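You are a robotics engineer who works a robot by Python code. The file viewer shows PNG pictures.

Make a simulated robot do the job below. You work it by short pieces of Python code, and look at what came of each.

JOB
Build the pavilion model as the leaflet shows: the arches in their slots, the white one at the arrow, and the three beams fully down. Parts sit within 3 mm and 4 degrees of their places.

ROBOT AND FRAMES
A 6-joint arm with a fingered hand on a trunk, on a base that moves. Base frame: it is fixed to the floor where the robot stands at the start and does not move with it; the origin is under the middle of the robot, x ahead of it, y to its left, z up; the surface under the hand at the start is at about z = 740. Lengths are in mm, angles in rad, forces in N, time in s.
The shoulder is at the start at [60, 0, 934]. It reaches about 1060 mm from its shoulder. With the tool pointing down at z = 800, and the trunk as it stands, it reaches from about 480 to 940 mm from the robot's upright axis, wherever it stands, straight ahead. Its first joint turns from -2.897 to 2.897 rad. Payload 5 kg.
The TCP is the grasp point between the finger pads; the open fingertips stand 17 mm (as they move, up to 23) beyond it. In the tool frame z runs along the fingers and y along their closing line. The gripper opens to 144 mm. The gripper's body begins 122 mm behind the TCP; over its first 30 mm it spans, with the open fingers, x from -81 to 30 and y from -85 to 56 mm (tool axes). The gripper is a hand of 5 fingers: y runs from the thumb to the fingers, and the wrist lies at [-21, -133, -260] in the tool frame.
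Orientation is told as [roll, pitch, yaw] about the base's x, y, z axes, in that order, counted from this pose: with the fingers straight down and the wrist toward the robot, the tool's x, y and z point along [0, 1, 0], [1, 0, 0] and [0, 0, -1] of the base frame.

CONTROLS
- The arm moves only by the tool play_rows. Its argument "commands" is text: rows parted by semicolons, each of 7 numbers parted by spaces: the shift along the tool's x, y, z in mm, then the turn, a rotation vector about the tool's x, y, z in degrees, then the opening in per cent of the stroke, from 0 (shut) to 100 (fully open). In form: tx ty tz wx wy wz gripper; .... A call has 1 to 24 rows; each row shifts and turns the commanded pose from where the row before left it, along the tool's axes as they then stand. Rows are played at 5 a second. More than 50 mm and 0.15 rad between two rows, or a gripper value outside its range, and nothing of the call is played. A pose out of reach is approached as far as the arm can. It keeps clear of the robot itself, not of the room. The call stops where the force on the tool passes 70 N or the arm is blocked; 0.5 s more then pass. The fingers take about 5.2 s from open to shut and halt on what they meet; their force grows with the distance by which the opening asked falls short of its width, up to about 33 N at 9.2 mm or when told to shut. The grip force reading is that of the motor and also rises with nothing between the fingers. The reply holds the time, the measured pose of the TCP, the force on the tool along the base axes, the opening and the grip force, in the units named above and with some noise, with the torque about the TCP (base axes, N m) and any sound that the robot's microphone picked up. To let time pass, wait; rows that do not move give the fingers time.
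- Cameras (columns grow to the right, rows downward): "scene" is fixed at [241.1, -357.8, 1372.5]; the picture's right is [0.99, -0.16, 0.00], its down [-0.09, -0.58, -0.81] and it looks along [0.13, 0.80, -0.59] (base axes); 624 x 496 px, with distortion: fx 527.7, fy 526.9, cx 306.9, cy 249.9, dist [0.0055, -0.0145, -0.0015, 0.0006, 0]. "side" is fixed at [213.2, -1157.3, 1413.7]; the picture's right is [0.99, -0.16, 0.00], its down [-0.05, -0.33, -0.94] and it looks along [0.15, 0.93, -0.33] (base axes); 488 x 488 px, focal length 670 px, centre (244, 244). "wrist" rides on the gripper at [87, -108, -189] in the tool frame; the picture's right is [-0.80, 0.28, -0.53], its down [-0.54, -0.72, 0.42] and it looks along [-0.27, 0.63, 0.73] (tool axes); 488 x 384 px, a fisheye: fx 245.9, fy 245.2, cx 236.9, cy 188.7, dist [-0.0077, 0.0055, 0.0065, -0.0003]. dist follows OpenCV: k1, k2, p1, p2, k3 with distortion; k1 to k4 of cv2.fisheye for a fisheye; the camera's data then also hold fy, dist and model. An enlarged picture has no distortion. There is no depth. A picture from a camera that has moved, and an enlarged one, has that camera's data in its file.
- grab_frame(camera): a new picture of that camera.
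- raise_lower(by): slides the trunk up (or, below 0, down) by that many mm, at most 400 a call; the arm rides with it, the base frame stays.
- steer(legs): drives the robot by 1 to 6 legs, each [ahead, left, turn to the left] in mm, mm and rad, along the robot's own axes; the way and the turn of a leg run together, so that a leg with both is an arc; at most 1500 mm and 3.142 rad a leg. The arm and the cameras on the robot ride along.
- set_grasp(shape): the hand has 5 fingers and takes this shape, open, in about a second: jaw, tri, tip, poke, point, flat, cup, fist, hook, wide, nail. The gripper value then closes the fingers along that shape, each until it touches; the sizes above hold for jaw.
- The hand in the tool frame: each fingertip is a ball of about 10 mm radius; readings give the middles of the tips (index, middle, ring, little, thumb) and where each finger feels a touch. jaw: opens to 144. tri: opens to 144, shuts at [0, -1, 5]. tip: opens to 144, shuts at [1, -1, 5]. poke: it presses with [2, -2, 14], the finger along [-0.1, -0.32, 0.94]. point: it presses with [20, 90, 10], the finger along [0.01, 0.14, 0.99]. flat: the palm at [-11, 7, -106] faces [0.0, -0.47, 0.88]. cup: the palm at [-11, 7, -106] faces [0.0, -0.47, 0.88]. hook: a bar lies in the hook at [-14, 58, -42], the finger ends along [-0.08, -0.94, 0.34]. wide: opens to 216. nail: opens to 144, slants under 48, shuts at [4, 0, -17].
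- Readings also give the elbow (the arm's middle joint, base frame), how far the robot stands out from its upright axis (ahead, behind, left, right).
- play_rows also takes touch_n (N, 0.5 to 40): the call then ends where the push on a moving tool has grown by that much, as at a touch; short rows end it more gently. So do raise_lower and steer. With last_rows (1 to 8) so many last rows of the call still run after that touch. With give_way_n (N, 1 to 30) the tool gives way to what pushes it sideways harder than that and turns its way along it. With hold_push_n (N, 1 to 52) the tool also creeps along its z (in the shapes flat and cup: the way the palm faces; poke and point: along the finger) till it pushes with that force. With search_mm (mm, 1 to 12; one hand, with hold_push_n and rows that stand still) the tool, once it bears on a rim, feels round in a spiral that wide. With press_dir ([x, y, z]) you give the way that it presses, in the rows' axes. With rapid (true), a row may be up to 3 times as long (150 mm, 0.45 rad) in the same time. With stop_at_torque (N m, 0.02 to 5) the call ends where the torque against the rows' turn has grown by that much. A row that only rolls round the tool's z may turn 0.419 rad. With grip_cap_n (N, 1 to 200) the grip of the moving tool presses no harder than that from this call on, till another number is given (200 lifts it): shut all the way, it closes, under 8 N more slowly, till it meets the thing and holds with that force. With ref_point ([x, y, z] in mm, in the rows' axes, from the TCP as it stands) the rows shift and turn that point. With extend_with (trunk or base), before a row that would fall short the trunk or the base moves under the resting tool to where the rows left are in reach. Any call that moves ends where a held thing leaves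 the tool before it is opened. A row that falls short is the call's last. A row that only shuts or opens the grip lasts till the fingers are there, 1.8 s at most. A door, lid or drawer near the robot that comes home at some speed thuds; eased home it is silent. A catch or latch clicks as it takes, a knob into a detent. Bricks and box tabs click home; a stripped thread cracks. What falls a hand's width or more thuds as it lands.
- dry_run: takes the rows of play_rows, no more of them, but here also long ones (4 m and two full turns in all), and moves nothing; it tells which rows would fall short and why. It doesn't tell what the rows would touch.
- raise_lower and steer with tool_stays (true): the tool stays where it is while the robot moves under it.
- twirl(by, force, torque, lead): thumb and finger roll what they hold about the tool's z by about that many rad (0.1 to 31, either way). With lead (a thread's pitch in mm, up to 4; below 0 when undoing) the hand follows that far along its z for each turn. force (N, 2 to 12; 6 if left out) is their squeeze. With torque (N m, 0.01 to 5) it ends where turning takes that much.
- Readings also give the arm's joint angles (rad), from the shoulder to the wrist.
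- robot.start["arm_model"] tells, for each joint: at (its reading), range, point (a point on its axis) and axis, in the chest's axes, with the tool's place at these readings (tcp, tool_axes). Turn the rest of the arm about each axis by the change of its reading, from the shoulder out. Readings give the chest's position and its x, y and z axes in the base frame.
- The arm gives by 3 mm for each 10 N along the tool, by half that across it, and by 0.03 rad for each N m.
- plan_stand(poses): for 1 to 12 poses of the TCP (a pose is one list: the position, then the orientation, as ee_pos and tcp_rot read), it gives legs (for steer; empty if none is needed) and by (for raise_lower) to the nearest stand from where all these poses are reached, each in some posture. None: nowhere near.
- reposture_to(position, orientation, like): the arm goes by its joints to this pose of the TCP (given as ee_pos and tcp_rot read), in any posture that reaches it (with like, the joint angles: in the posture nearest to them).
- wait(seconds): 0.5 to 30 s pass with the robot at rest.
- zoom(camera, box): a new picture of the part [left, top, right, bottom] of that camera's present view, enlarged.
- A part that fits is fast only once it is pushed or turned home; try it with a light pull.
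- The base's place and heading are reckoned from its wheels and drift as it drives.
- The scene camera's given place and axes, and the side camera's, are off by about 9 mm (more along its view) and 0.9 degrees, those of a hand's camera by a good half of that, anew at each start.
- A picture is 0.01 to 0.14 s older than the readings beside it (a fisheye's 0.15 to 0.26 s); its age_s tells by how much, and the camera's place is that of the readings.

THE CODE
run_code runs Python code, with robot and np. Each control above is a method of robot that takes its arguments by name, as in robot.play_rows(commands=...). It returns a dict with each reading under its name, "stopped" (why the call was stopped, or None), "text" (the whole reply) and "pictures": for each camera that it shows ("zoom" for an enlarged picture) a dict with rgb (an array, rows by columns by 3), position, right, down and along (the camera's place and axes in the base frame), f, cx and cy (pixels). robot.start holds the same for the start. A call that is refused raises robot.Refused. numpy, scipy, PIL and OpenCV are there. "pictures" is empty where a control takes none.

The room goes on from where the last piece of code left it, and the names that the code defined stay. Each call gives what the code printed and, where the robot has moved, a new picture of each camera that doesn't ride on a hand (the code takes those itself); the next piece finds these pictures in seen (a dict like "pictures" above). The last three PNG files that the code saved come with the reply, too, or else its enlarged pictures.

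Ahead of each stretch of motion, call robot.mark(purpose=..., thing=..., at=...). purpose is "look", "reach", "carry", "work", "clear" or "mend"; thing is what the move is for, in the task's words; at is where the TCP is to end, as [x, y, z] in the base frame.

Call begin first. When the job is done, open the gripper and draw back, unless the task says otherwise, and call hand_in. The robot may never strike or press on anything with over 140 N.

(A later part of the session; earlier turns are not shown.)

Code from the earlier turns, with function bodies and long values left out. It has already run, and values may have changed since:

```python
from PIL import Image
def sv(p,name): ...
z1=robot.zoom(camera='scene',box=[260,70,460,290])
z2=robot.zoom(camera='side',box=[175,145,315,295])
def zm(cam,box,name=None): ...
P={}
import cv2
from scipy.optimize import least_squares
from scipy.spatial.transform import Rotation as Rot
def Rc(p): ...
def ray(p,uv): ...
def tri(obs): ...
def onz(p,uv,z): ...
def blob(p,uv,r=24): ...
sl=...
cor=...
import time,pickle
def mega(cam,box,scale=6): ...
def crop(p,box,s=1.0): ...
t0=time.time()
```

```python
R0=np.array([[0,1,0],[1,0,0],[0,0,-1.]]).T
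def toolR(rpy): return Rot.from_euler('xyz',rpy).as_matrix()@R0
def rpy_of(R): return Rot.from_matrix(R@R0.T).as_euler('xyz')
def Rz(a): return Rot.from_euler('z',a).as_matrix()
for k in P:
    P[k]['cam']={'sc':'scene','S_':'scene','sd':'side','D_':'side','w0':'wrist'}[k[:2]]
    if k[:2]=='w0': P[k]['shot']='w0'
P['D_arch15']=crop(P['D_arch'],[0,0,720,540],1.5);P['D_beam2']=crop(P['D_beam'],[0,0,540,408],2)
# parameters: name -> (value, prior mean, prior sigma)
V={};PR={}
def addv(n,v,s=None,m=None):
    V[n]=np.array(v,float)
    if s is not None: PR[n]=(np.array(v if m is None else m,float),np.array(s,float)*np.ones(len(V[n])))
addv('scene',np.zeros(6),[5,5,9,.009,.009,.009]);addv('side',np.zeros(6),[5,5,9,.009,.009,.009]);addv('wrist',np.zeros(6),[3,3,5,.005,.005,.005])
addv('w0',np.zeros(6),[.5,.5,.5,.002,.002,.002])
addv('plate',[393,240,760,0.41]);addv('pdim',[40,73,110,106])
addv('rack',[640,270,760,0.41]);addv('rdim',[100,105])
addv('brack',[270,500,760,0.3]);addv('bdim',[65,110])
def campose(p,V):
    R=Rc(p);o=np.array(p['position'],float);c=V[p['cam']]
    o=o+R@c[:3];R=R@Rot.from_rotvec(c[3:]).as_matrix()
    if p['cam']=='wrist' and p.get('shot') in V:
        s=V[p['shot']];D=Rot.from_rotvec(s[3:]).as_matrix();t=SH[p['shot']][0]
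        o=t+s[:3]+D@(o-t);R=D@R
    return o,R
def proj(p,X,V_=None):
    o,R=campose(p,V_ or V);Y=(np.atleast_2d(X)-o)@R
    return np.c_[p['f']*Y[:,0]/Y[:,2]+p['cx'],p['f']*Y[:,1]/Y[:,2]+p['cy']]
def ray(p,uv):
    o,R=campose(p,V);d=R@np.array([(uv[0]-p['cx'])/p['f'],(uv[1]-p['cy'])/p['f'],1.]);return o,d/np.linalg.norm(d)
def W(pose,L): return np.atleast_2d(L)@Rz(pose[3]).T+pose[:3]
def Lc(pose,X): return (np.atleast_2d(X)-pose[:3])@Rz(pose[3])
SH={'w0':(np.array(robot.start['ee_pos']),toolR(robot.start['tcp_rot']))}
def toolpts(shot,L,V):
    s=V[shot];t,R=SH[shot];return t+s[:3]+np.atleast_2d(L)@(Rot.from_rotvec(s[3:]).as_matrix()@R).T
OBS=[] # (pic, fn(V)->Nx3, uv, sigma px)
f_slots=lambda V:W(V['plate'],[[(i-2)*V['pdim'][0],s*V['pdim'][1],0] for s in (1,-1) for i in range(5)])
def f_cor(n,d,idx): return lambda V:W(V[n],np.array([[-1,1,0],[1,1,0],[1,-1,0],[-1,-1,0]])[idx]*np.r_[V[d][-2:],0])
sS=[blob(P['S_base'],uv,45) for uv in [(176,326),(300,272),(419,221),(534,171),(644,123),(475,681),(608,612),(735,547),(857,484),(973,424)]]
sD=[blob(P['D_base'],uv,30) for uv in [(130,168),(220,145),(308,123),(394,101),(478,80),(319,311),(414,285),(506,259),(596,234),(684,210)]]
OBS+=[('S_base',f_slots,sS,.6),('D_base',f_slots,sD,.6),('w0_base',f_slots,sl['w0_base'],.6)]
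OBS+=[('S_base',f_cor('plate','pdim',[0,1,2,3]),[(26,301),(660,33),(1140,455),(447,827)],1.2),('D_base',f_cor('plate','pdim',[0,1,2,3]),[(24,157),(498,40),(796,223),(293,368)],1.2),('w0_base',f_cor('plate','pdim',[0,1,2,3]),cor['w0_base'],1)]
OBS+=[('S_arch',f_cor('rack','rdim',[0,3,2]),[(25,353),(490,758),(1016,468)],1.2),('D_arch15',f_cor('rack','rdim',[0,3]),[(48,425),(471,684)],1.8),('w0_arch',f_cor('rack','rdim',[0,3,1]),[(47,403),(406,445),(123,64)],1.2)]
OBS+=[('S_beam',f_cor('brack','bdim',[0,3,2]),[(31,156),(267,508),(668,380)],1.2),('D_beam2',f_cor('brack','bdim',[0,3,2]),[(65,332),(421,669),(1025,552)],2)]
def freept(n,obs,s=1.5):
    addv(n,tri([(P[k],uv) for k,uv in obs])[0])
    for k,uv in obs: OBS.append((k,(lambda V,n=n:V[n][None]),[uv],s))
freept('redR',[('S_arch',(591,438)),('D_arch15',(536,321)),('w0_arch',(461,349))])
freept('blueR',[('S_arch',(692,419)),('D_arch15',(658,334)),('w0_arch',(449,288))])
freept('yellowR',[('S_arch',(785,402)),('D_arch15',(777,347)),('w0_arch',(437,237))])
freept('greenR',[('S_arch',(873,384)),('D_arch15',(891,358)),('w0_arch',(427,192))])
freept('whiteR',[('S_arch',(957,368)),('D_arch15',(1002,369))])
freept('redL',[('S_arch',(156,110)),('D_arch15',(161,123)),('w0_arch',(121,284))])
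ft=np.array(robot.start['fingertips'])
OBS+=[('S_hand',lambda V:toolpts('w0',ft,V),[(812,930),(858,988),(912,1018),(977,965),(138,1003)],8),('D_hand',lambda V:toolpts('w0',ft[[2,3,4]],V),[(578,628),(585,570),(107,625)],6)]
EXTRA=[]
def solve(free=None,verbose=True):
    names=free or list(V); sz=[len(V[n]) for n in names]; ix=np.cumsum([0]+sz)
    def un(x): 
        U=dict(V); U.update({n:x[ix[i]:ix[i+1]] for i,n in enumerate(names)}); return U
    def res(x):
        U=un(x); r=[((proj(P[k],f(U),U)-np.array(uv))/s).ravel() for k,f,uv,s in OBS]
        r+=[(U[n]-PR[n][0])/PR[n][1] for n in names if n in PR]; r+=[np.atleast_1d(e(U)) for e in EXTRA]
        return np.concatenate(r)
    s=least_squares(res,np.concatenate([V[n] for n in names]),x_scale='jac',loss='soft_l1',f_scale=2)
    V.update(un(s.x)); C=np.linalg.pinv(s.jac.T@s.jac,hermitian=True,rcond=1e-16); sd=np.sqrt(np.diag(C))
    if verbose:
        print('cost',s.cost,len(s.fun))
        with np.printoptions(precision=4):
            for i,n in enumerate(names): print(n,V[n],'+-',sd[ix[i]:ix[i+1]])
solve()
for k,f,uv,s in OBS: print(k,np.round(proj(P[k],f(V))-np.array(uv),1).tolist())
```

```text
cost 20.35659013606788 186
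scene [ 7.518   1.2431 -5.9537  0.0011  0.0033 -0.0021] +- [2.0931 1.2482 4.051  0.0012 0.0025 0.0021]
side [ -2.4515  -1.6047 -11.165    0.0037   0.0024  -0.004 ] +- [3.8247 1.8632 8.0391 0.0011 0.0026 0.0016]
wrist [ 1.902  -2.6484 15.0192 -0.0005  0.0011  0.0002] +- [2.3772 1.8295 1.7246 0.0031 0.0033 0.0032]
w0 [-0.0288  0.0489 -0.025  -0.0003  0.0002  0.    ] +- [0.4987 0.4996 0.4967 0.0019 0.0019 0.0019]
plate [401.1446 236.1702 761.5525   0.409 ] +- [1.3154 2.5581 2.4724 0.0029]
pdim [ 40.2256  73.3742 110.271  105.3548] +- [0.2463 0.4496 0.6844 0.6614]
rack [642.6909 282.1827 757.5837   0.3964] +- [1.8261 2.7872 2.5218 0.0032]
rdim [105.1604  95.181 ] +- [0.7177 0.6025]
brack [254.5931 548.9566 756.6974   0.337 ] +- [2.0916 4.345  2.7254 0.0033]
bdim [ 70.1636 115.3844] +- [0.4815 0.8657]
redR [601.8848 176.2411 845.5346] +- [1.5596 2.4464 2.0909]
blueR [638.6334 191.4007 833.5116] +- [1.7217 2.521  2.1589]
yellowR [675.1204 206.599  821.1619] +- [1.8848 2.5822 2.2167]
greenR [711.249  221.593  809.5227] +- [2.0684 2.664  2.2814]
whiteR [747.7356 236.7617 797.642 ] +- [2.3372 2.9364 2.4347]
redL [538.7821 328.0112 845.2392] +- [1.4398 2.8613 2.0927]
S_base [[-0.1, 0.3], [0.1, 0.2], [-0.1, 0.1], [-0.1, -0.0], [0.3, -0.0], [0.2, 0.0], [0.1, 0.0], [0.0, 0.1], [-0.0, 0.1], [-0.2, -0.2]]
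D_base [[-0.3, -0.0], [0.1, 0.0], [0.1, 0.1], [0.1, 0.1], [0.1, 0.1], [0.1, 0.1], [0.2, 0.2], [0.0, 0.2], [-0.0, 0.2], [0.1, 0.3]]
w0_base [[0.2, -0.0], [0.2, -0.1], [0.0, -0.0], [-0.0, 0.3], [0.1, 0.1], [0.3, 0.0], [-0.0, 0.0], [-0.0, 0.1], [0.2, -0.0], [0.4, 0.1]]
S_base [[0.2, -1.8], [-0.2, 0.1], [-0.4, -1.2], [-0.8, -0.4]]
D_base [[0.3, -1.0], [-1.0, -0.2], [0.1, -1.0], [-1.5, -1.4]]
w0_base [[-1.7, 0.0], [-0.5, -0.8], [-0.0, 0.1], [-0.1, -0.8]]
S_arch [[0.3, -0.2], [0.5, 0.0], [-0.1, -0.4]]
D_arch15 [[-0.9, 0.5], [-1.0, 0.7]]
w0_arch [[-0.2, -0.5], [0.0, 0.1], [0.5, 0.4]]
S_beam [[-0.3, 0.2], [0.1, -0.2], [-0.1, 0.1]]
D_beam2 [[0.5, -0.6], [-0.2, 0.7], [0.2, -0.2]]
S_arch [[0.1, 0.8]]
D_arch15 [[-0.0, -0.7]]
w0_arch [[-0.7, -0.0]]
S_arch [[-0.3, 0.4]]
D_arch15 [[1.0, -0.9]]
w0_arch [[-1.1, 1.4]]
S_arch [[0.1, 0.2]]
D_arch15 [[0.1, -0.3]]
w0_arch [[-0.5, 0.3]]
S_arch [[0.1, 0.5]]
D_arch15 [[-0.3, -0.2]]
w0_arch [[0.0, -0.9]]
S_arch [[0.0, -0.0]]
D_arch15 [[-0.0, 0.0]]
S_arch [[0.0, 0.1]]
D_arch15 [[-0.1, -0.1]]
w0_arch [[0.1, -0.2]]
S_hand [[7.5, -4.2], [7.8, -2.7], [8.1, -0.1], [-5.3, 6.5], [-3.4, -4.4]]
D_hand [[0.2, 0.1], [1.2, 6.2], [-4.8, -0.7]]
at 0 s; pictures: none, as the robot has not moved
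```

```python
for n in ['redL','redR','blueR','yellowR','greenR','whiteR']: print(n,Lc(V['rack'],V[n]))
def onplane(p,uv,o_,n_):
    o,d=ray(p,uv);return o+d*np.dot(o_-o,n_)/np.dot(d,n_)
print('beam ends')
for a,b in [((312,396),(492,515)),((326,392),(513,512)),((443,358),(688,481)),((457,354),(709,477)),((566,319),(873,444)),((580,315),(893,440)),((97,99),(176,234))]:
    X,e=tri([(P['S_beam'],a),(P['D_beam2'],b)]);print(Lc(V['brack'],X),np.array(e))
print('grooves')
for uv in [(324,470),(341,465),(452,430),(469,425),(576,391),(592,386),(99,153),(215,122)]: print(Lc(V['brack'],onz(P['S_beam'],uv,V['brack'][2])))
for uv in [(522,697),(537,689),(628,639),(642,631),(730,584),(744,577),(828,530),(842,523),(923,478),(936,472),(106,348),(207,302),(304,259)]: print(Lc(V['rack'],onz(P['S_arch'],uv,V['rack'][2])))
print('slot')
for uv in [(444,660),(463,651),(506,702),(488,712)]: print(Lc(V['plate'],onz(P['S_base'],uv,V['plate'][2])))
def rect(p,o,u,v,ur,vr,s=5,grid=10,gain=1.):
    us=np.arange(ur[0],ur[1],1/s);vs=np.arange(vr[1],vr[0],-1/s)
    U,Vv=np.meshgrid(us,vs);X=o+U[...,None]*u+Vv[...,None]*v
    q=proj(p,X.reshape(-1,3)).reshape(*U.shape,2).astype(np.float32)
    im=cv2.remap(p['rgb'],q[...,0],q[...,1],cv2.INTER_CUBIC)
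    if gain!=1: im=(255*(im/255.)**(1/gain)).astype(np.uint8)
    if grid:
        ov=im.copy()
        for a in np.arange(np.ceil(ur[0]/grid)*grid,ur[1],grid):
            x=int(round((a-ur[0])*s));cv2.line(ov,(x,0),(x,im.shape[0]),(0,255,255),1)
        for a in np.arange(np.ceil(vr[0]/grid)*grid,vr[1],grid):
            y=int(round((vr[1]-a)*s));cv2.line(ov,(0,y),(im.shape[1],y),(0,255,255),1)
        im=cv2.addWeighted(im,.75,ov,.25,0)
        for a in np.arange(np.ceil(ur[0]/grid)*grid,ur[1],grid): cv2.putText(im,'%d'%a,(int((a-ur[0])*s)+2,12),0,.4,(255,0,255),1)
        for a in np.arange(np.ceil(vr[0]/grid)*grid,vr[1],grid): cv2.putText(im,'%d'%a,(2,int((vr[1]-a)*s)-2),0,.4,(255,0,255),1)
    return im
def svi(im,n): Image.fromarray(im).save(n)
Rb=Rz(V['brack'][3]);Rr=Rz(V['rack'][3]);ez=np.array([0,0,1.])
x=Lc(V['rack'],V['redR'])[0,0]
svi(rect(P['S_arch'],W(V['rack'],[x,0,0])[0],-Rr[:,1],ez,(-100,100),(-15,130)),'a.png')
```

```text
redL [[-78.16  82.39  87.66]]
redR [[-78.55 -81.97  87.95]]
blueR [[-38.79 -82.18  75.93]]
yellowR [[  0.73 -82.24  63.58]]
greenR [[ 39.85 -82.36  51.94]]
whiteR [[ 79.36 -82.46  40.06]]
beam ends
[[ -47.22 -100.83   25.64]] [0.11 0.11]
[[ -42.41 -100.6    25.34]] [0.08 0.08]
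[[  -2.77 -101.62   25.42]] [0.02 0.02]
[[   1.95 -101.99   25.59]] [0.03 0.03]
[[  40.58 -101.73   26.04]] [0.03 0.03]
[[  45.3  -102.12   26.26]] [0.09 0.09]
[[-46.58 101.91  24.62]] [0.16 0.16]
grooves
[[ -47.34 -106.13    0.  ]]
[[ -41.63 -106.31    0.  ]]
[[  -3.24 -106.35    0.  ]]
[[   2.67 -106.53    0.  ]]
[[  41.01 -106.45    0.  ]]
[[  46.82 -106.48    0.  ]]
[[-47.68 105.72   0.  ]]
[[ -3.   105.81   0.  ]]
[[-82.3  -84.13   0.  ]]
[[-76.77 -84.18   0.  ]]
[[-42.15 -84.06   0.  ]]
[[-36.63 -83.96   0.  ]]
[[ -2.17 -84.2    0.  ]]
[[  3.27 -84.37   0.  ]]
[[ 38.17 -84.03   0.  ]]
[[ 43.82 -84.2    0.  ]]
[[ 78.72 -83.95   0.  ]]
[[ 84.   -84.26   0.  ]]
[[-83.09  84.09   0.  ]]
[[-42.55  84.55   0.  ]]
[[-2.58 84.57  0.  ]]
slot
[[-83.19 -63.9    0.  ]]
[[-77.67 -64.08   0.  ]]
[[-77.71 -82.82   0.  ]]
[[-83.12 -82.97   0.  ]]
at 0 s; pictures: a.png
```

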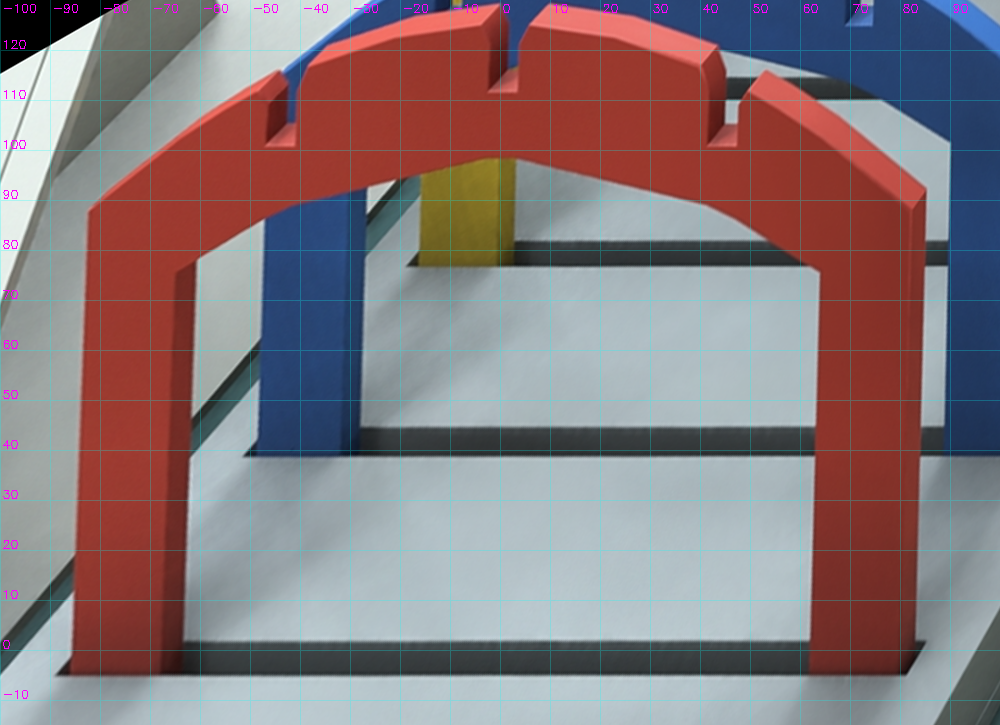

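```python
ims=[];ims2=[]
for x in (-47.0,-2.7,41.0):
    ims.append(rect(P['S_beam'],W(V['brack'],[x,0,0])[0],Rb[:,1],ez,(-115,115),(-8,80),s=4.5,gain=1.6))
    ims2.append(rect(P['D_beam'],W(V['brack'],[x,0,0])[0],Rb[:,1],ez,(-115,115),(-8,80),s=4.5,gain=1.6))
svi(np.vstack(ims),'a.png');svi(np.vstack(ims2),'b.png')
P['sc_leaf']=z1['pictures']['zoom'];P['sc_leaf']['cam']='scene';P['sd_leaf']=z2['pictures']['zoom'];P['sd_leaf']['cam']='side'
LA=tri([(P['sc_leaf'],(99,281)),(P['sd_leaf'],(30,332))]);LB=tri([(P['S_base'],(820,121)),(P['D_base'],(612,104))]);print(LA,LB)
LC=tri([(P['sc_leaf'],(211,50)),(P['sd_leaf'],(156,79))]);print(LC)
n=np.cross(LB[0]-LA[0],LC[0]-LA[0]);n/=np.linalg.norm(n)
LT=[onplane(P['sd_leaf'],uv,LA[0],n) for uv in [(166,36),(459,131)]];print(n,LT)
LEAF=np.array([LA[0],LB[0],LT[1],LT[0]]);print(Lc(V['plate'],LEAF));print(Lc(V['rack'],LEAF));print(Lc(V['brack'],LEAF))
```

```text
(array([330.44, 728.08, 745.73]), [np.float64(0.1485629836633363), np.float64(0.14856298366323697)]) (array([506.04, 352.46, 739.81]), [np.float64(0.6899992614680194), np.float64(0.6899992614680122)])
(array([456.7 , 784.1 , 966.16]), [np.float64(0.379558023935335), np.float64(0.37955802393540045)])
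[-0.76 -0.37  0.53] [array([ 469.07,  808.28, 1000.63]), array([648.38, 430.99, 998.92])]
[[130.75 479.46 -15.83]
 [142.49  64.98 -21.74]
 [304.32  80.44 237.37]
 [289.83 497.91 239.08]]
[[-115.87  531.88  -11.86]
 [ -98.92  117.59  -17.77]
 [  62.7   135.07  241.33]
 [  42.97  552.33  243.05]]
[[ 130.81  143.97  -10.97]
 [ 172.34 -268.59  -16.88]
 [ 332.64 -241.53  242.22]
 [ 288.16  173.82  243.94]]
at 0 s; pictures: a.png, b.png
```

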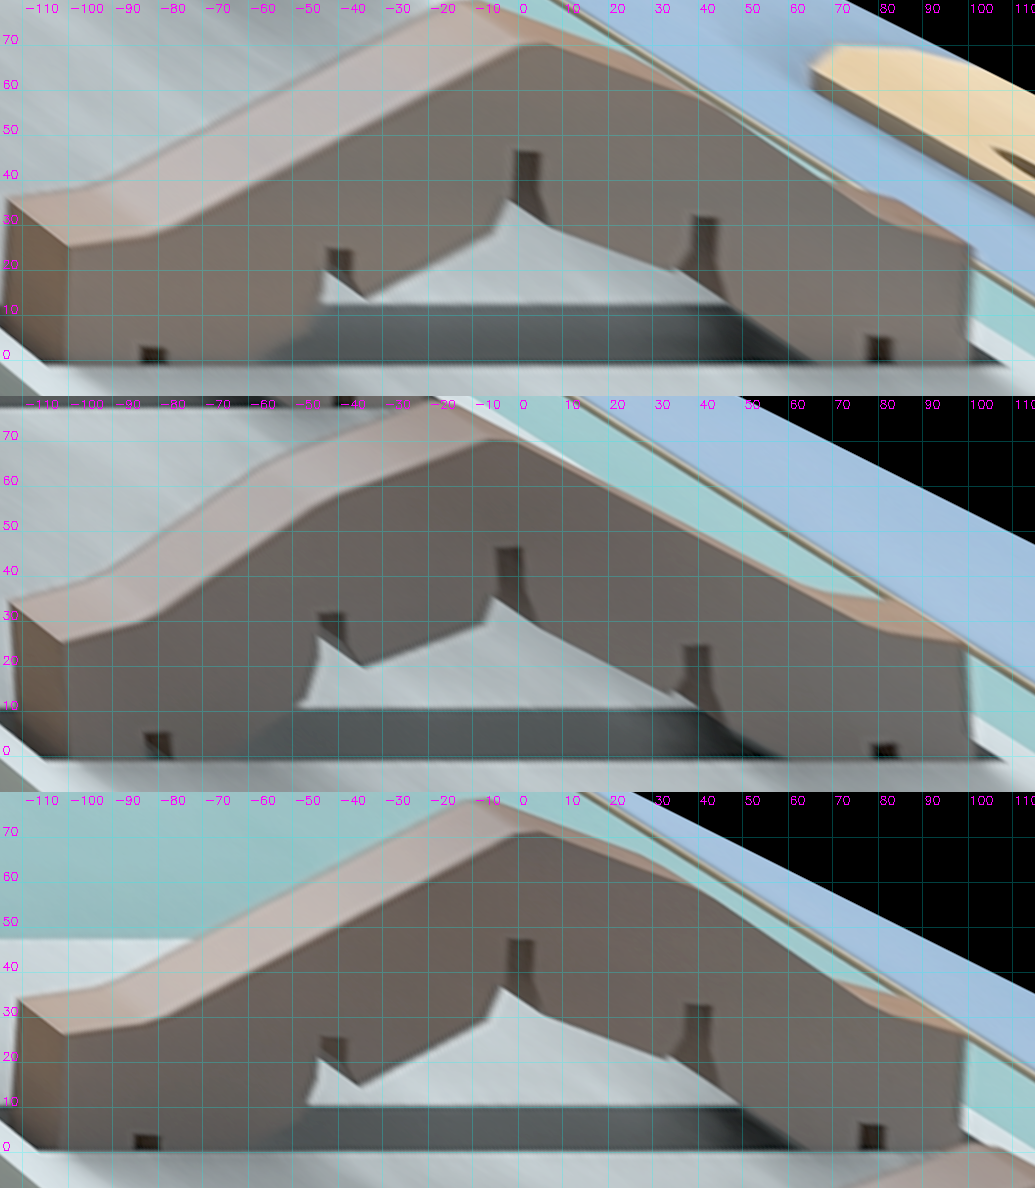

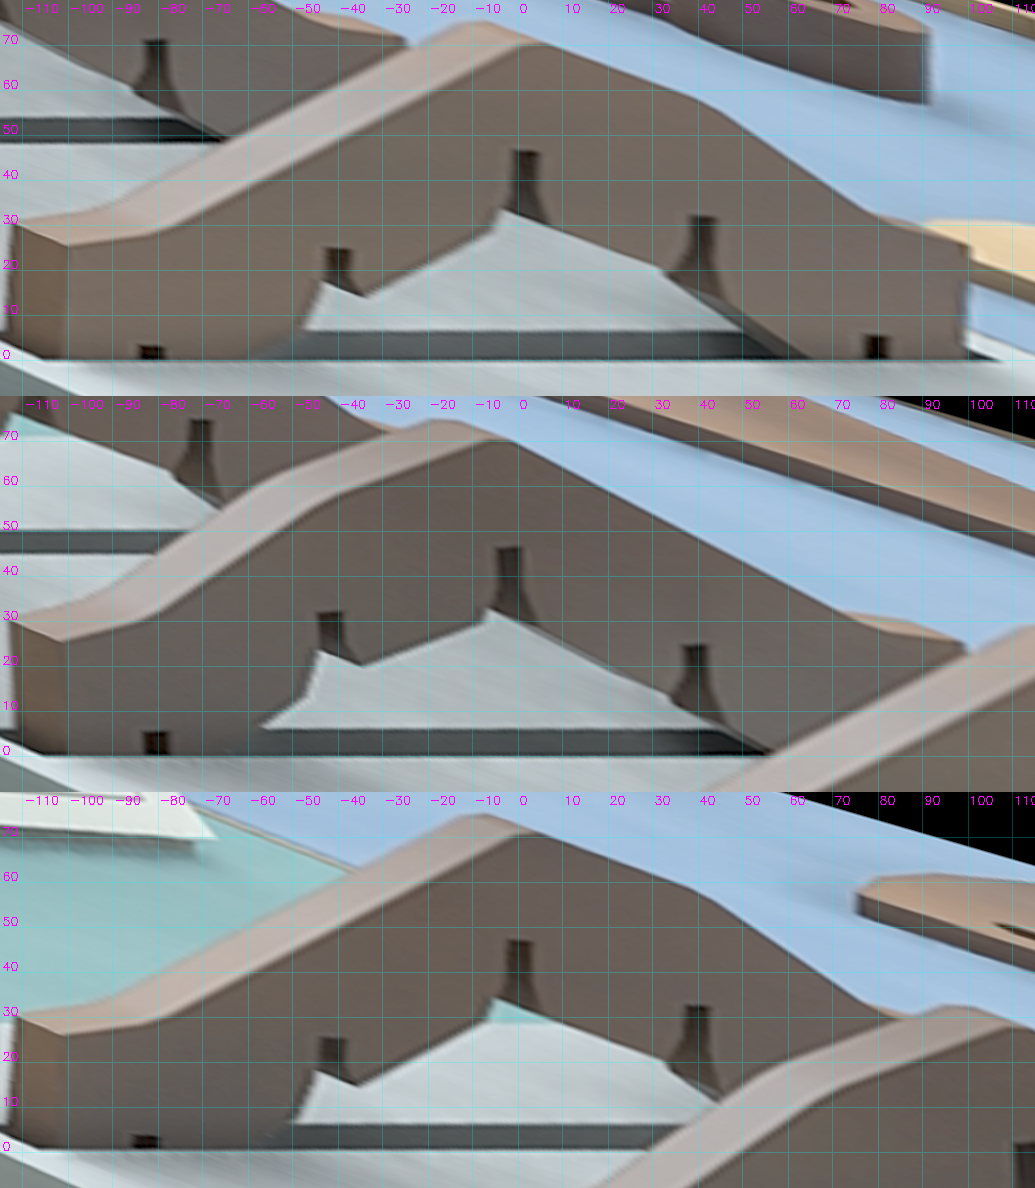

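```python
AM=robot.start['arm_model'];q0=np.array(AM['at']);AP=np.array(AM['point']);AX=np.array(AM['axis']);QR=np.array(AM['range'])
CH=np.array(robot.start['chest position'])
def fk(q,dz=0,pts=False):
    R=np.eye(3);t=np.zeros(3);ps=[]
    for i in range(7):
        ps.append(R@AP[i]+t+CH+[0,0,dz])
        if i==2: continue
        Ri=Rot.from_rotvec(AX[i]/np.linalg.norm(AX[i])*(q[i]-q0[i])).as_matrix()
        t=t+R@(AP[i]-Ri@AP[i]);R=R@Ri
    p=R@np.array(AM['tcp'])+t+CH+[0,0,dz];Rt=R@np.array(AM['tool_axes']).T
    return (p,Rt,np.array(ps)) if pts else (p,Rt)
J=[0,1,3,4,5,6]
def ik(p,R,qi=None,dz=0):
    qi=q0 if qi is None else qi
    def r(x):
        q=np.zeros(7);q[J]=x;a,b=fk(q,dz);return np.r_[a-p,300*Rot.from_matrix(b@R.T).as_rotvec()]
    s=least_squares(r,np.clip(qi[J],QR[J,0]+1e-4,QR[J,1]-1e-4),bounds=(QR[J,0],QR[J,1]));q=np.zeros(7);q[J]=s.x;return q,np.linalg.norm(s.fun)
yp,yr,yb=V['plate'][3],V['rack'][3],V['brack'][3]
T={'pickW':(W(V['rack'],[80,0,58])[0],yr),'pickR':(W(V['rack'],[-80,0,106])[0],yr),'high':(W(V['rack'],[0,0,260])[0],yr),'plW':(W(V['plate'],[-80,0,55])[0],yp),'plWh':(W(V['plate'],[-80,0,120])[0],yp),'plG':(W(V['plate'],[80,0,67])[0],yp),
'pickB1':(W(V['brack'],[-44,0,58])[0],yb),'pickB3':(W(V['brack'],[44,0,58])[0],yb)}
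for y in (44,0,-44):
    T['B-%d'%y]=(W(V['plate'],[0,y,115])[0],yp-np.pi/2);T['B+%d'%y]=(W(V['plate'],[0,y,115])[0],yp+np.pi/2)
for dz in (0,-100,-200,-300):
    print(dz)
    for k,(p,y) in T.items():
        q,e=ik(p,toolR([0,0,y]),dz=dz);print('  ',k,p,q,round(e,1))
```

```text
0
   pickW [716.49 313.07 815.58] [-0.42  0.52  0.    1.52 -0.17  0.54 -0.09] 0.0
   pickR [568.89 251.29 863.58] [-0.43  0.04  0.    2.03 -0.18  0.49 -0.05] 0.0
   high [ 642.69  282.18 1017.58] [-0.43  0.18  0.    1.48 -0.28  0.97 -0.22] 0.0
   plW [327.74 204.36 816.55] [-0.71 -0.49  0.    2.57 -0.51  0.64  0.38] 35.7
   plWh [327.74 204.36 881.55] [-0.71 -0.69  0.    2.57 -0.5   0.78  0.27] 5.4
   plG [474.55 267.98 828.55] [-0.58 -0.11  0.    2.29 -0.41  0.39  0.33] 0.0
   pickB1 [213.07 534.41 814.7 ] [-1.5   0.21  0.    1.96 -1.08  1.01  1.4 ] 0.0
   pickB3 [296.12 563.5  814.7 ] [-1.34  0.31  0.    1.82 -1.03  0.93  1.26] 0.0
   B-44 [383.65 276.54 876.55] [-1.    0.11  0.    1.91 -1.11  1.84  1.72] 0.0
   B+44 [383.65 276.54 876.55] [-0.39  0.02  0.    2.03  0.29  1.43 -2.29] 0.0
   B-0 [401.14 236.17 876.55] [-0.92  0.05  0.    1.99 -1.11  1.78  1.69] 0.0
   B+0 [401.14 236.17 876.55] [-0.29  0.02  0.    2.02  0.24  1.51 -2.39] 0.0
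   B--44 [418.64 195.8  876.55] [-0.83 -0.    0.    2.04 -1.11  1.71  1.65] 0.0
   B+-44 [418.64 195.8  876.55] [-0.19  0.04  0.    1.99  0.18  1.58 -2.49] 0.0
-100
   pickW [716.49 313.07 815.58] [-0.42  0.44  0.    1.38 -0.23  0.79 -0.17] 0.0
   pickR [568.89 251.29 863.58] [-0.43 -0.04  0.    1.86 -0.24  0.78 -0.15] 0.0
   high [ 642.69  282.18 1017.58] [-0.43  0.22  0.    1.19 -0.38  1.29 -0.33] 0.0
   plW [327.74 204.36 816.55] [-0.71 -0.73  0.    2.51 -0.5   0.88  0.21] 0.0
   plWh [327.74 204.36 881.55] [-0.71 -0.74  0.    2.36 -0.52  1.07  0.1 ] 0.0
   plG [474.55 267.98 828.55] [-0.58 -0.23  0.    2.14 -0.36  0.7   0.11] 0.0
   pickB1 [213.07 534.41 814.7 ] [-1.5   0.1   0.    1.83 -1.03  1.22  1.13] 0.0
   pickB3 [296.12 563.5  814.7 ] [-1.34  0.21  0.    1.69 -0.97  1.13  1.01] 0.0
   B-44 [383.65 276.54 876.55] [-1.    0.05  0.    1.74 -1.27  2.14  1.44] 0.0
   B+44 [383.65 276.54 876.55] [-0.39 -0.05  0.    1.85  0.15  1.68 -2.23] 0.0
   B-0 [401.14 236.17 876.55] [-0.92 -0.02  0.    1.81 -1.26  2.07  1.41] 0.0
   B+0 [401.14 236.17 876.55] [-0.29 -0.05  0.    1.84  0.1   1.76 -2.35] 0.0
   B--44 [418.64 195.8  876.55] [-0.83 -0.07  0.    1.87 -1.24  2.    1.38] 0.0
   B+-44 [418.64 195.8  876.55] [-0.19 -0.03  0.    1.82  0.05  1.84 -2.46] 0.0
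-200
   pickW [716.49 313.07 815.58] [-0.42  0.43  0.    1.15 -0.31  1.07 -0.26] 0.0
   pickR [568.89 251.29 863.58] [-0.43 -0.05  0.    1.63 -0.31  1.07 -0.24] 0.0
   high [ 642.69  282.18 1017.58] [-0.43  0.4   0.    0.67 -0.54  1.71 -0.5 ] 0.0
   plW [327.74 204.36 816.55] [-0.71 -0.73  0.    2.27 -0.53  1.16  0.05] 0.0
   plWh [327.74 204.36 881.55] [-0.71 -0.69  0.    2.09 -0.57  1.33 -0.04] 0.0
   plG [474.55 267.98 828.55] [-0.58 -0.26  0.    1.92 -0.4   0.99 -0.04] 0.0
   pickB1 [213.07 534.41 814.7 ] [-1.5   0.06  0.    1.63 -1.05  1.46  0.89] 0.0
   pickB3 [296.12 563.5  814.7 ] [-1.34  0.18  0.    1.49 -0.97  1.37  0.77] 0.0
   B-44 [383.65 276.54 876.55] [-1.    0.05  0.    1.5  -1.56  2.52  1.05] 0.0
   B+44 [383.65 276.54 876.55] [-0.39 -0.06  0.    1.61  0.01  1.95 -2.21] 0.0
   B-0 [401.14 236.17 876.55] [-0.92 -0.02  0.    1.57 -1.51  2.41  1.06] 0.0
   B+0 [401.14 236.17 876.55] [-0.29 -0.05  0.    1.6  -0.04  2.04 -2.34] 0.0
   B--44 [418.64 195.8  876.55] [-0.83 -0.08  0.    1.63 -1.46  2.32  1.05] 0.0
   B+-44 [418.64 195.8  876.55] [-0.19 -0.03  0.    1.58 -0.1   2.13 -2.47] 0.0
-300
   pickW [716.49 313.07 815.58] [-0.42  0.53  0.    0.76 -0.43  1.44 -0.39] 0.0
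   pickR [568.89 251.29 863.58] [-0.43  0.02  0.    1.32 -0.41  1.38 -0.35] 0.0
   high [ 642.69  282.18 1017.58] [-0.42  0.55  0.    0.21 -0.69  2.02 -0.65] 40.6
   plW [327.74 204.36 816.55] [-0.71 -0.66  0.    1.98 -0.6   1.42 -0.09] 0.0
   plWh [327.74 204.36 881.55] [-0.71 -0.58  0.    1.77 -0.66  1.6  -0.19] 0.0
   plG [474.55 267.98 828.55] [-0.58 -0.23  0.    1.65 -0.47  1.28 -0.17] 0.0
   pickB1 [213.07 534.41 814.7 ] [-1.5   0.09  0.    1.35 -1.12  1.72  0.64] 0.0
   pickB3 [296.12 563.5  814.7 ] [-1.34  0.22  0.    1.2  -1.04  1.65  0.52] 0.0
   B-44 [383.65 276.54 876.55] [-0.99  0.06  0.    1.26 -1.92  2.86  0.6 ] 22.3
   B+44 [383.65 276.54 876.55] [-0.39  0.01  0.    1.28 -0.15  2.26 -2.23] 0.0
   B-0 [401.14 236.17 876.55] [-0.91  0.03  0.    1.28 -1.94  2.86  0.52] 8.7
   B+0 [401.14 236.17 876.55] [-0.29  0.02  0.    1.27 -0.21  2.37 -2.38] 0.0
   B--44 [418.64 195.8  876.55] [-0.83 -0.    0.    1.3  -1.88  2.78  0.52] 0.0
   B+-44 [418.64 195.8  876.55] [-0.19  0.05  0.    1.25 -0.3   2.49 -2.55] 0.0
at 0 s; pictures: none, as the robot has not moved
```

```python
from scipy.spatial.transform import Slerp
CMD={'p':np.array(robot.start['ee_pos'],float),'R':toolR([0,0,0]),'g':100.}
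LOG=[]
def mkrows(poses,gs):
    p,R=CMD['p'].copy(),CMD['R'].copy();rows=[]
    for (pn,Rn),g in zip(poses,gs):
        t=np.round(R.T@(pn-p),3);w=np.round(np.degrees(Rot.from_matrix(R.T@Rn).as_rotvec()),4)
        rows.append(' '.join('%g'%v for v in [*t,*w,round(g,2)]));p=p+R@t;R=R@Rot.from_rotvec(np.radians(w)).as_matrix()
    return '; '.join(rows),p,R
def show(r):
    print('t',r['t'],'stopped:',r['stopped']);print(' ee',r['ee_pos'],r['tcp_rot'],'| cmd',CMD['p'],np.round(rpy_of(CMD['R']),4).tolist())
    print(' F',r['wrist_force'],'T',r['wrist_torque'],'w',r['gripper_width'],'gf',r['gripper_force'])
    print(' tips',r['fingertips'],{k:v for k,v in r.items() if k not in robot.start})
def play(poses,gs=None,**kw):
    gs=[CMD['g']]*len(poses) if gs is None else ([gs]*len(poses) if np.isscalar(gs) else gs)
    s,p,R=mkrows(poses,gs);r=robot.play_rows(commands=s,**kw)
    CMD.update(p=p,R=R,g=gs[-1]);LOG.append((p.copy(),R.copy(),{k:v for k,v in r.items() if k!='pictures'}));show(r);return r
def path(wps,R1=None,n=10,blend=25,rspan=(0,1)):
    pts=[CMD['p']]+[np.array(w,float) for w in wps];dense=[pts[0]]
    for i in range(1,len(pts)-1):
        a,b,c=pts[i-1:i+2];la,lc=np.linalg.norm(b-a),np.linalg.norm(c-b);r=min(blend,la/2,lc/2)
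        s,e=b+(a-b)*r/la,b+(c-b)*r/lc
        dense+=[(1-t)**2*s+2*t*(1-t)*b+t*t*e for t in np.linspace(0,1,12)]
    dense=np.array(dense+[pts[-1]]);L=np.r_[0,np.cumsum(np.linalg.norm(np.diff(dense,axis=0),axis=1))]+np.arange(len(dense))*1e-9
    k=np.arange(n)+.5;m=max(1.,min(4.,n/2.5));v=np.minimum(1,np.minimum(k,n-k)/m);u=np.cumsum(v)/v.sum()
    R1=CMD['R'] if R1 is None else R1;sp=Slerp([0,1],Rot.from_matrix([CMD['R'],R1]))
    return [(np.array([np.interp(a*L[-1],L,dense[:,j]) for j in range(3)]),sp(float(np.clip((a-rspan[0])/(rspan[1]-rspan[0]),0,1))).as_matrix()) for a in u]
tgt=W(V['rack'],[81,2,245])[0]
ps=path([tgt],toolR([0,0,yr]),n=20)
print(robot.dry_run(commands=mkrows(ps,[12]*20)[0])['text'])
robot.mark(purpose='reach',thing='white arch',at=W(V['rack'],[81,2,63])[0].tolist())
r=robot.set_grasp(shape='tri');print(r['text'])
r=play(ps,12);print(r['text'])
```

```text
every row is in reach
fingertips at the last pose, as now bent (base frame): [[787.0, 355.0, 998.0], [798.0, 332.0, 997.0], [807.0, 311.0, 1003.0], [813.0, 290.0, 1029.0], [639.0, 283.0, 1000.0]]
t: 0.9
ee_pos: [476.5, 214.9, 1003.1]
tcp_rot: [-0.001, 0.003, 0.001]
wrist_force: [0.4, -0.3, 0.9]
wrist_torque: [-0.01, -0.01, -0.02]
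gripper_width: 143.5
gripper_force: 0.0
shape: tri
fingertips: [[13.1, 81.0, 4.9], [-12.9, 82.6, 6.4], [-37.6, -9.9, -75.1], [-52.2, -13.8, -80.2], [-0.2, -83.7, 3.4]]
joint angles: [-0.6, -0.307, 0.0, 2.019, -0.731, 1.08, 0.485]
elbow: [0.1, -37.3, 1281.4]
trunk travel left (down, up): [-343.0, 247.0]
robot x, y, heading: [2.6, -1.0, 0.004]
stands out: [583.0, 319.0, 320.0, 319.0]
chest position: [0.6, 0.2, 934.5]
chest axes: [[1.0, 0.0, -0.0002], [0.0, 1.0, -0.0008], [0.0002, 0.0008, 1.0]]
t 6.0 stopped: None
 ee [716.1, 314.1, 1003.5] [0.003, 0.003, 0.397] | cmd [ 716.64  315.3  1002.58] [0.0, 0.0, 0.3964]
 F [0.2, 0.0, 1.1] T [0.0, -0.01, 0.01] w 18.0 gf 0.1
 tips [[11.4, 18.3, 4.8], [-13.0, 19.1, 5.8], [-34.7, -10.2, -78.9], [-51.6, -11.1, -87.9], [-0.3, -19.8, 3.9]] {"joints allow a turn about the tool's z of": [1.222, -1.047]}
t: 6.0
ee_pos: [716.1, 314.1, 1003.5]
tcp_rot: [0.003, 0.003, 0.397]
wrist_force: [0.2, 0.0, 1.1]
wrist_torque: [0.0, -0.01, 0.01]
gripper_width: 18.0
gripper_force: 0.1
shape: tri
fingertips: [[11.4, 18.3, 4.8], [-13.0, 19.1, 5.8], [-34.7, -10.2, -78.9], [-51.6, -11.1, -87.9], [-0.3, -19.8, 3.9]]
joint angles: [-0.421, 0.424, 0.0, 1.18, -0.295, 1.044, -0.25]
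elbow: [227.6, 73.8, 1237.3]
joints allow a turn about the tool's z of: [1.222, -1.047]
trunk travel left (down, up): [-343.0, 247.0]
robot x, y, heading: [2.6, -1.0, 0.004]
stands out: [795.0, 319.0, 367.0, 319.0]
chest position: [0.9, 0.7, 933.1]
chest axes: [[1.0, 0.0, -0.0012], [0.0, 1.0, -0.0012], [0.0012, 0.0012, 1.0]]
at 6 s; pictures: scene, side
```

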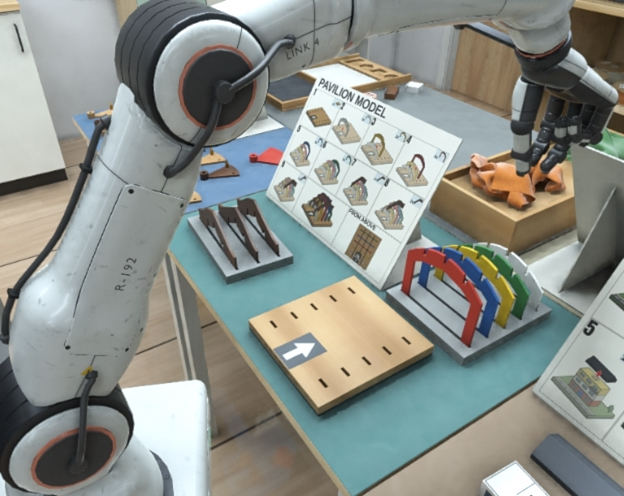

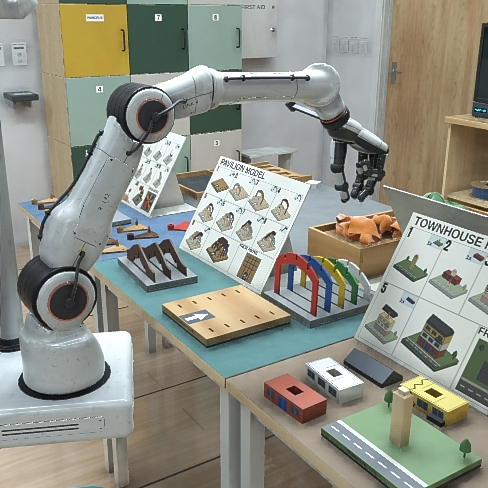

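```python
P['S_h1']=mega('scene',[495,55,622,185]);P['D_h1']=mega('side',[315,115,400,212])
def shot(name,s=.5):
    SH[name]=(CMD['p'].copy(),CMD['R'].copy());addv(name,np.zeros(6),[s,s,s,.002,.002,.002])
def wz(name,sh,box,fn=None):
    p=zm('wrist',box,fn);p['cam']='wrist';p['shot']=sh;P[name]=p;return p
shot('w1')
w=robot.grab_frame(camera='wrist');print(w['text']);sv(w['pictures']['wrist'],'c.png')
for sh,p in (('w0',P['w0_base']),('w1',w['pictures']['wrist'])):
    print(SH[sh][1].T@(p['position']-SH[sh][0]));print(np.round(SH[sh][1].T@Rc(p),4).T.tolist())
sv(P['S_h1'],'a.png');sv(crop(P['D_h1'],[0,0,510,582],1.5),'b.png')
```

```text
taken
[  88.4  -108.37 -187.19]
[[-0.7967, 0.2832, -0.5339], [-0.5422, -0.7253, 0.4243], [-0.2671, 0.6275, 0.7314]]
[  87.05 -106.7  -187.92]
[[-0.7977, 0.2876, -0.5301], [-0.5421, -0.727, 0.4213], [-0.2643, 0.6235, 0.7358]]
at 6 s; pictures: c.png, a.png, b.png
```

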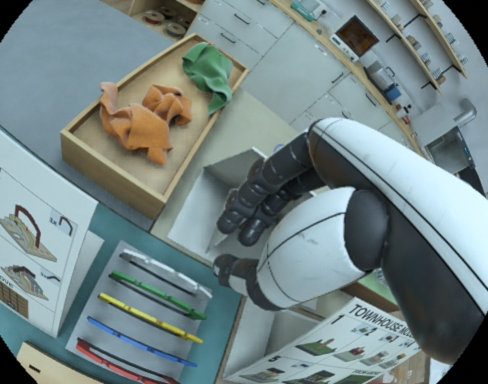

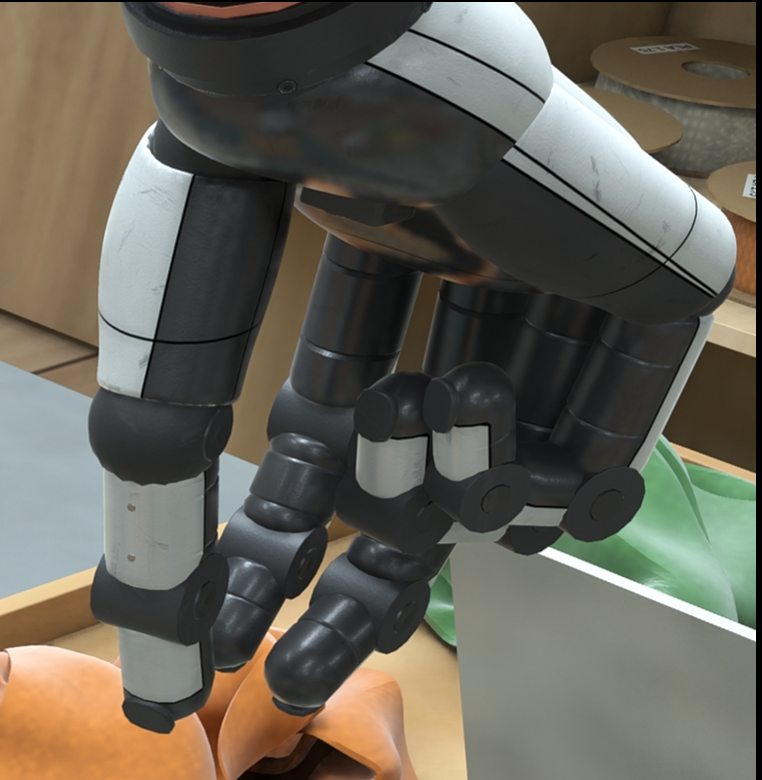

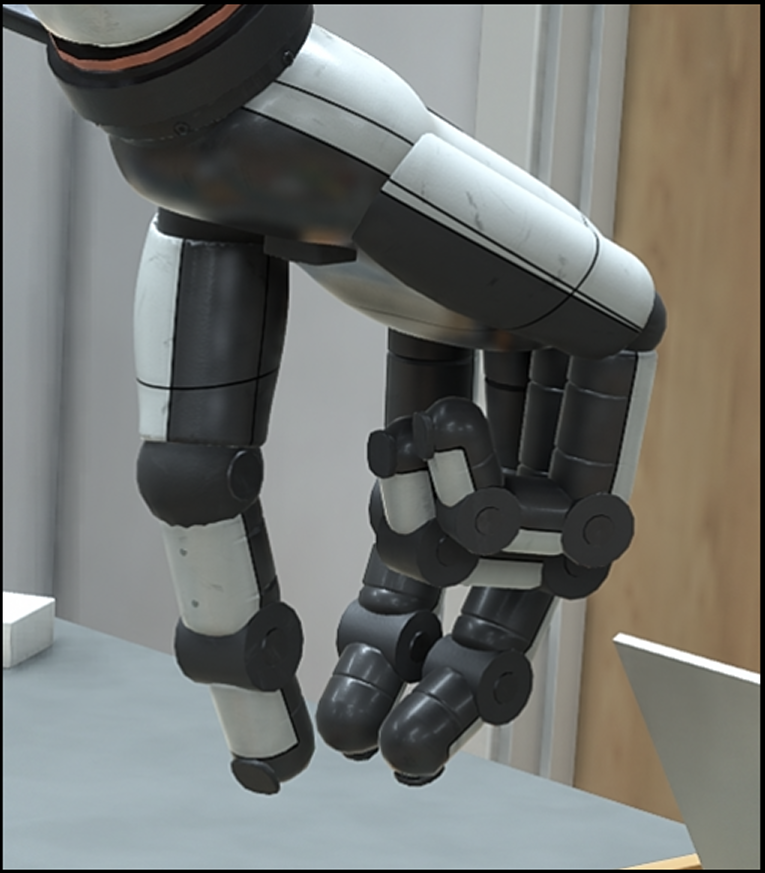

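```python
P['D_h1x']=crop(P['D_h1'],[0,0,510,582],1.5)
HP={'thIP':((204,601),(277,647)),'mDIP':((407,611),(509,690)),'iDIP':((308,562),(423,651)),'mtip':((302,677),(417,741)),'thtip':((167,680),(271,742)),'thMCP':((220,430),(246,474)),'lPIP':((606,505),(599,531)),'lDIP':((497,500),(488,523)),'thnail':((149,716),(254,778)),'screw':((287,87),(182,129))}
for k,(a,b) in HP.items():
    X,e=tri([(P['S_h1'],a),(P['D_h1x'],b)]);print(k,CMD['R'].T@(X-CMD['p']),np.array(e))
X,e=tri([(P['S_hand'],(160,300)),(P['D_hand'],(80,170))]);print('screw0',R0.T@(X-SH['w0'][0]),e)
wz('w1_a','w1',[62,232,212,382],'a.png');wz('w1_t','w1',[195,190,295,290],'b.png');wz('w1_c','w1',[10,314,100,383],'c.png')
```

```text
thIP [-10.28 -28.12 -24.93] [0.25 0.25]
mDIP [-19.37  46.3   -6.11] [0.75 0.75]
iDIP [  7.04  38.86 -11.61] [0.38 0.38]
mtip [-13.55  18.97   6.78] [0.91 0.91]
thtip [  0.01 -19.18   4.07] [0.01 0.01]
thMCP [-11.22 -42.23 -72.99] [0.28 0.28]
lPIP [-73.6   21.64 -62.79] [0.07 0.07]
lDIP [-62.82  -6.12 -66.24] [0.29 0.29]
thnail [ -1.57 -25.44  12.33] [0.34 0.34]
screw [ -39.2   -92.58 -169.48] [0.11 0.11]
screw0 [ -34.98  -94.61 -168.56] [np.float64(0.3671854141412089), np.float64(0.3671854141413212)]
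at 6 s; pictures: a.png, b.png, c.png
```

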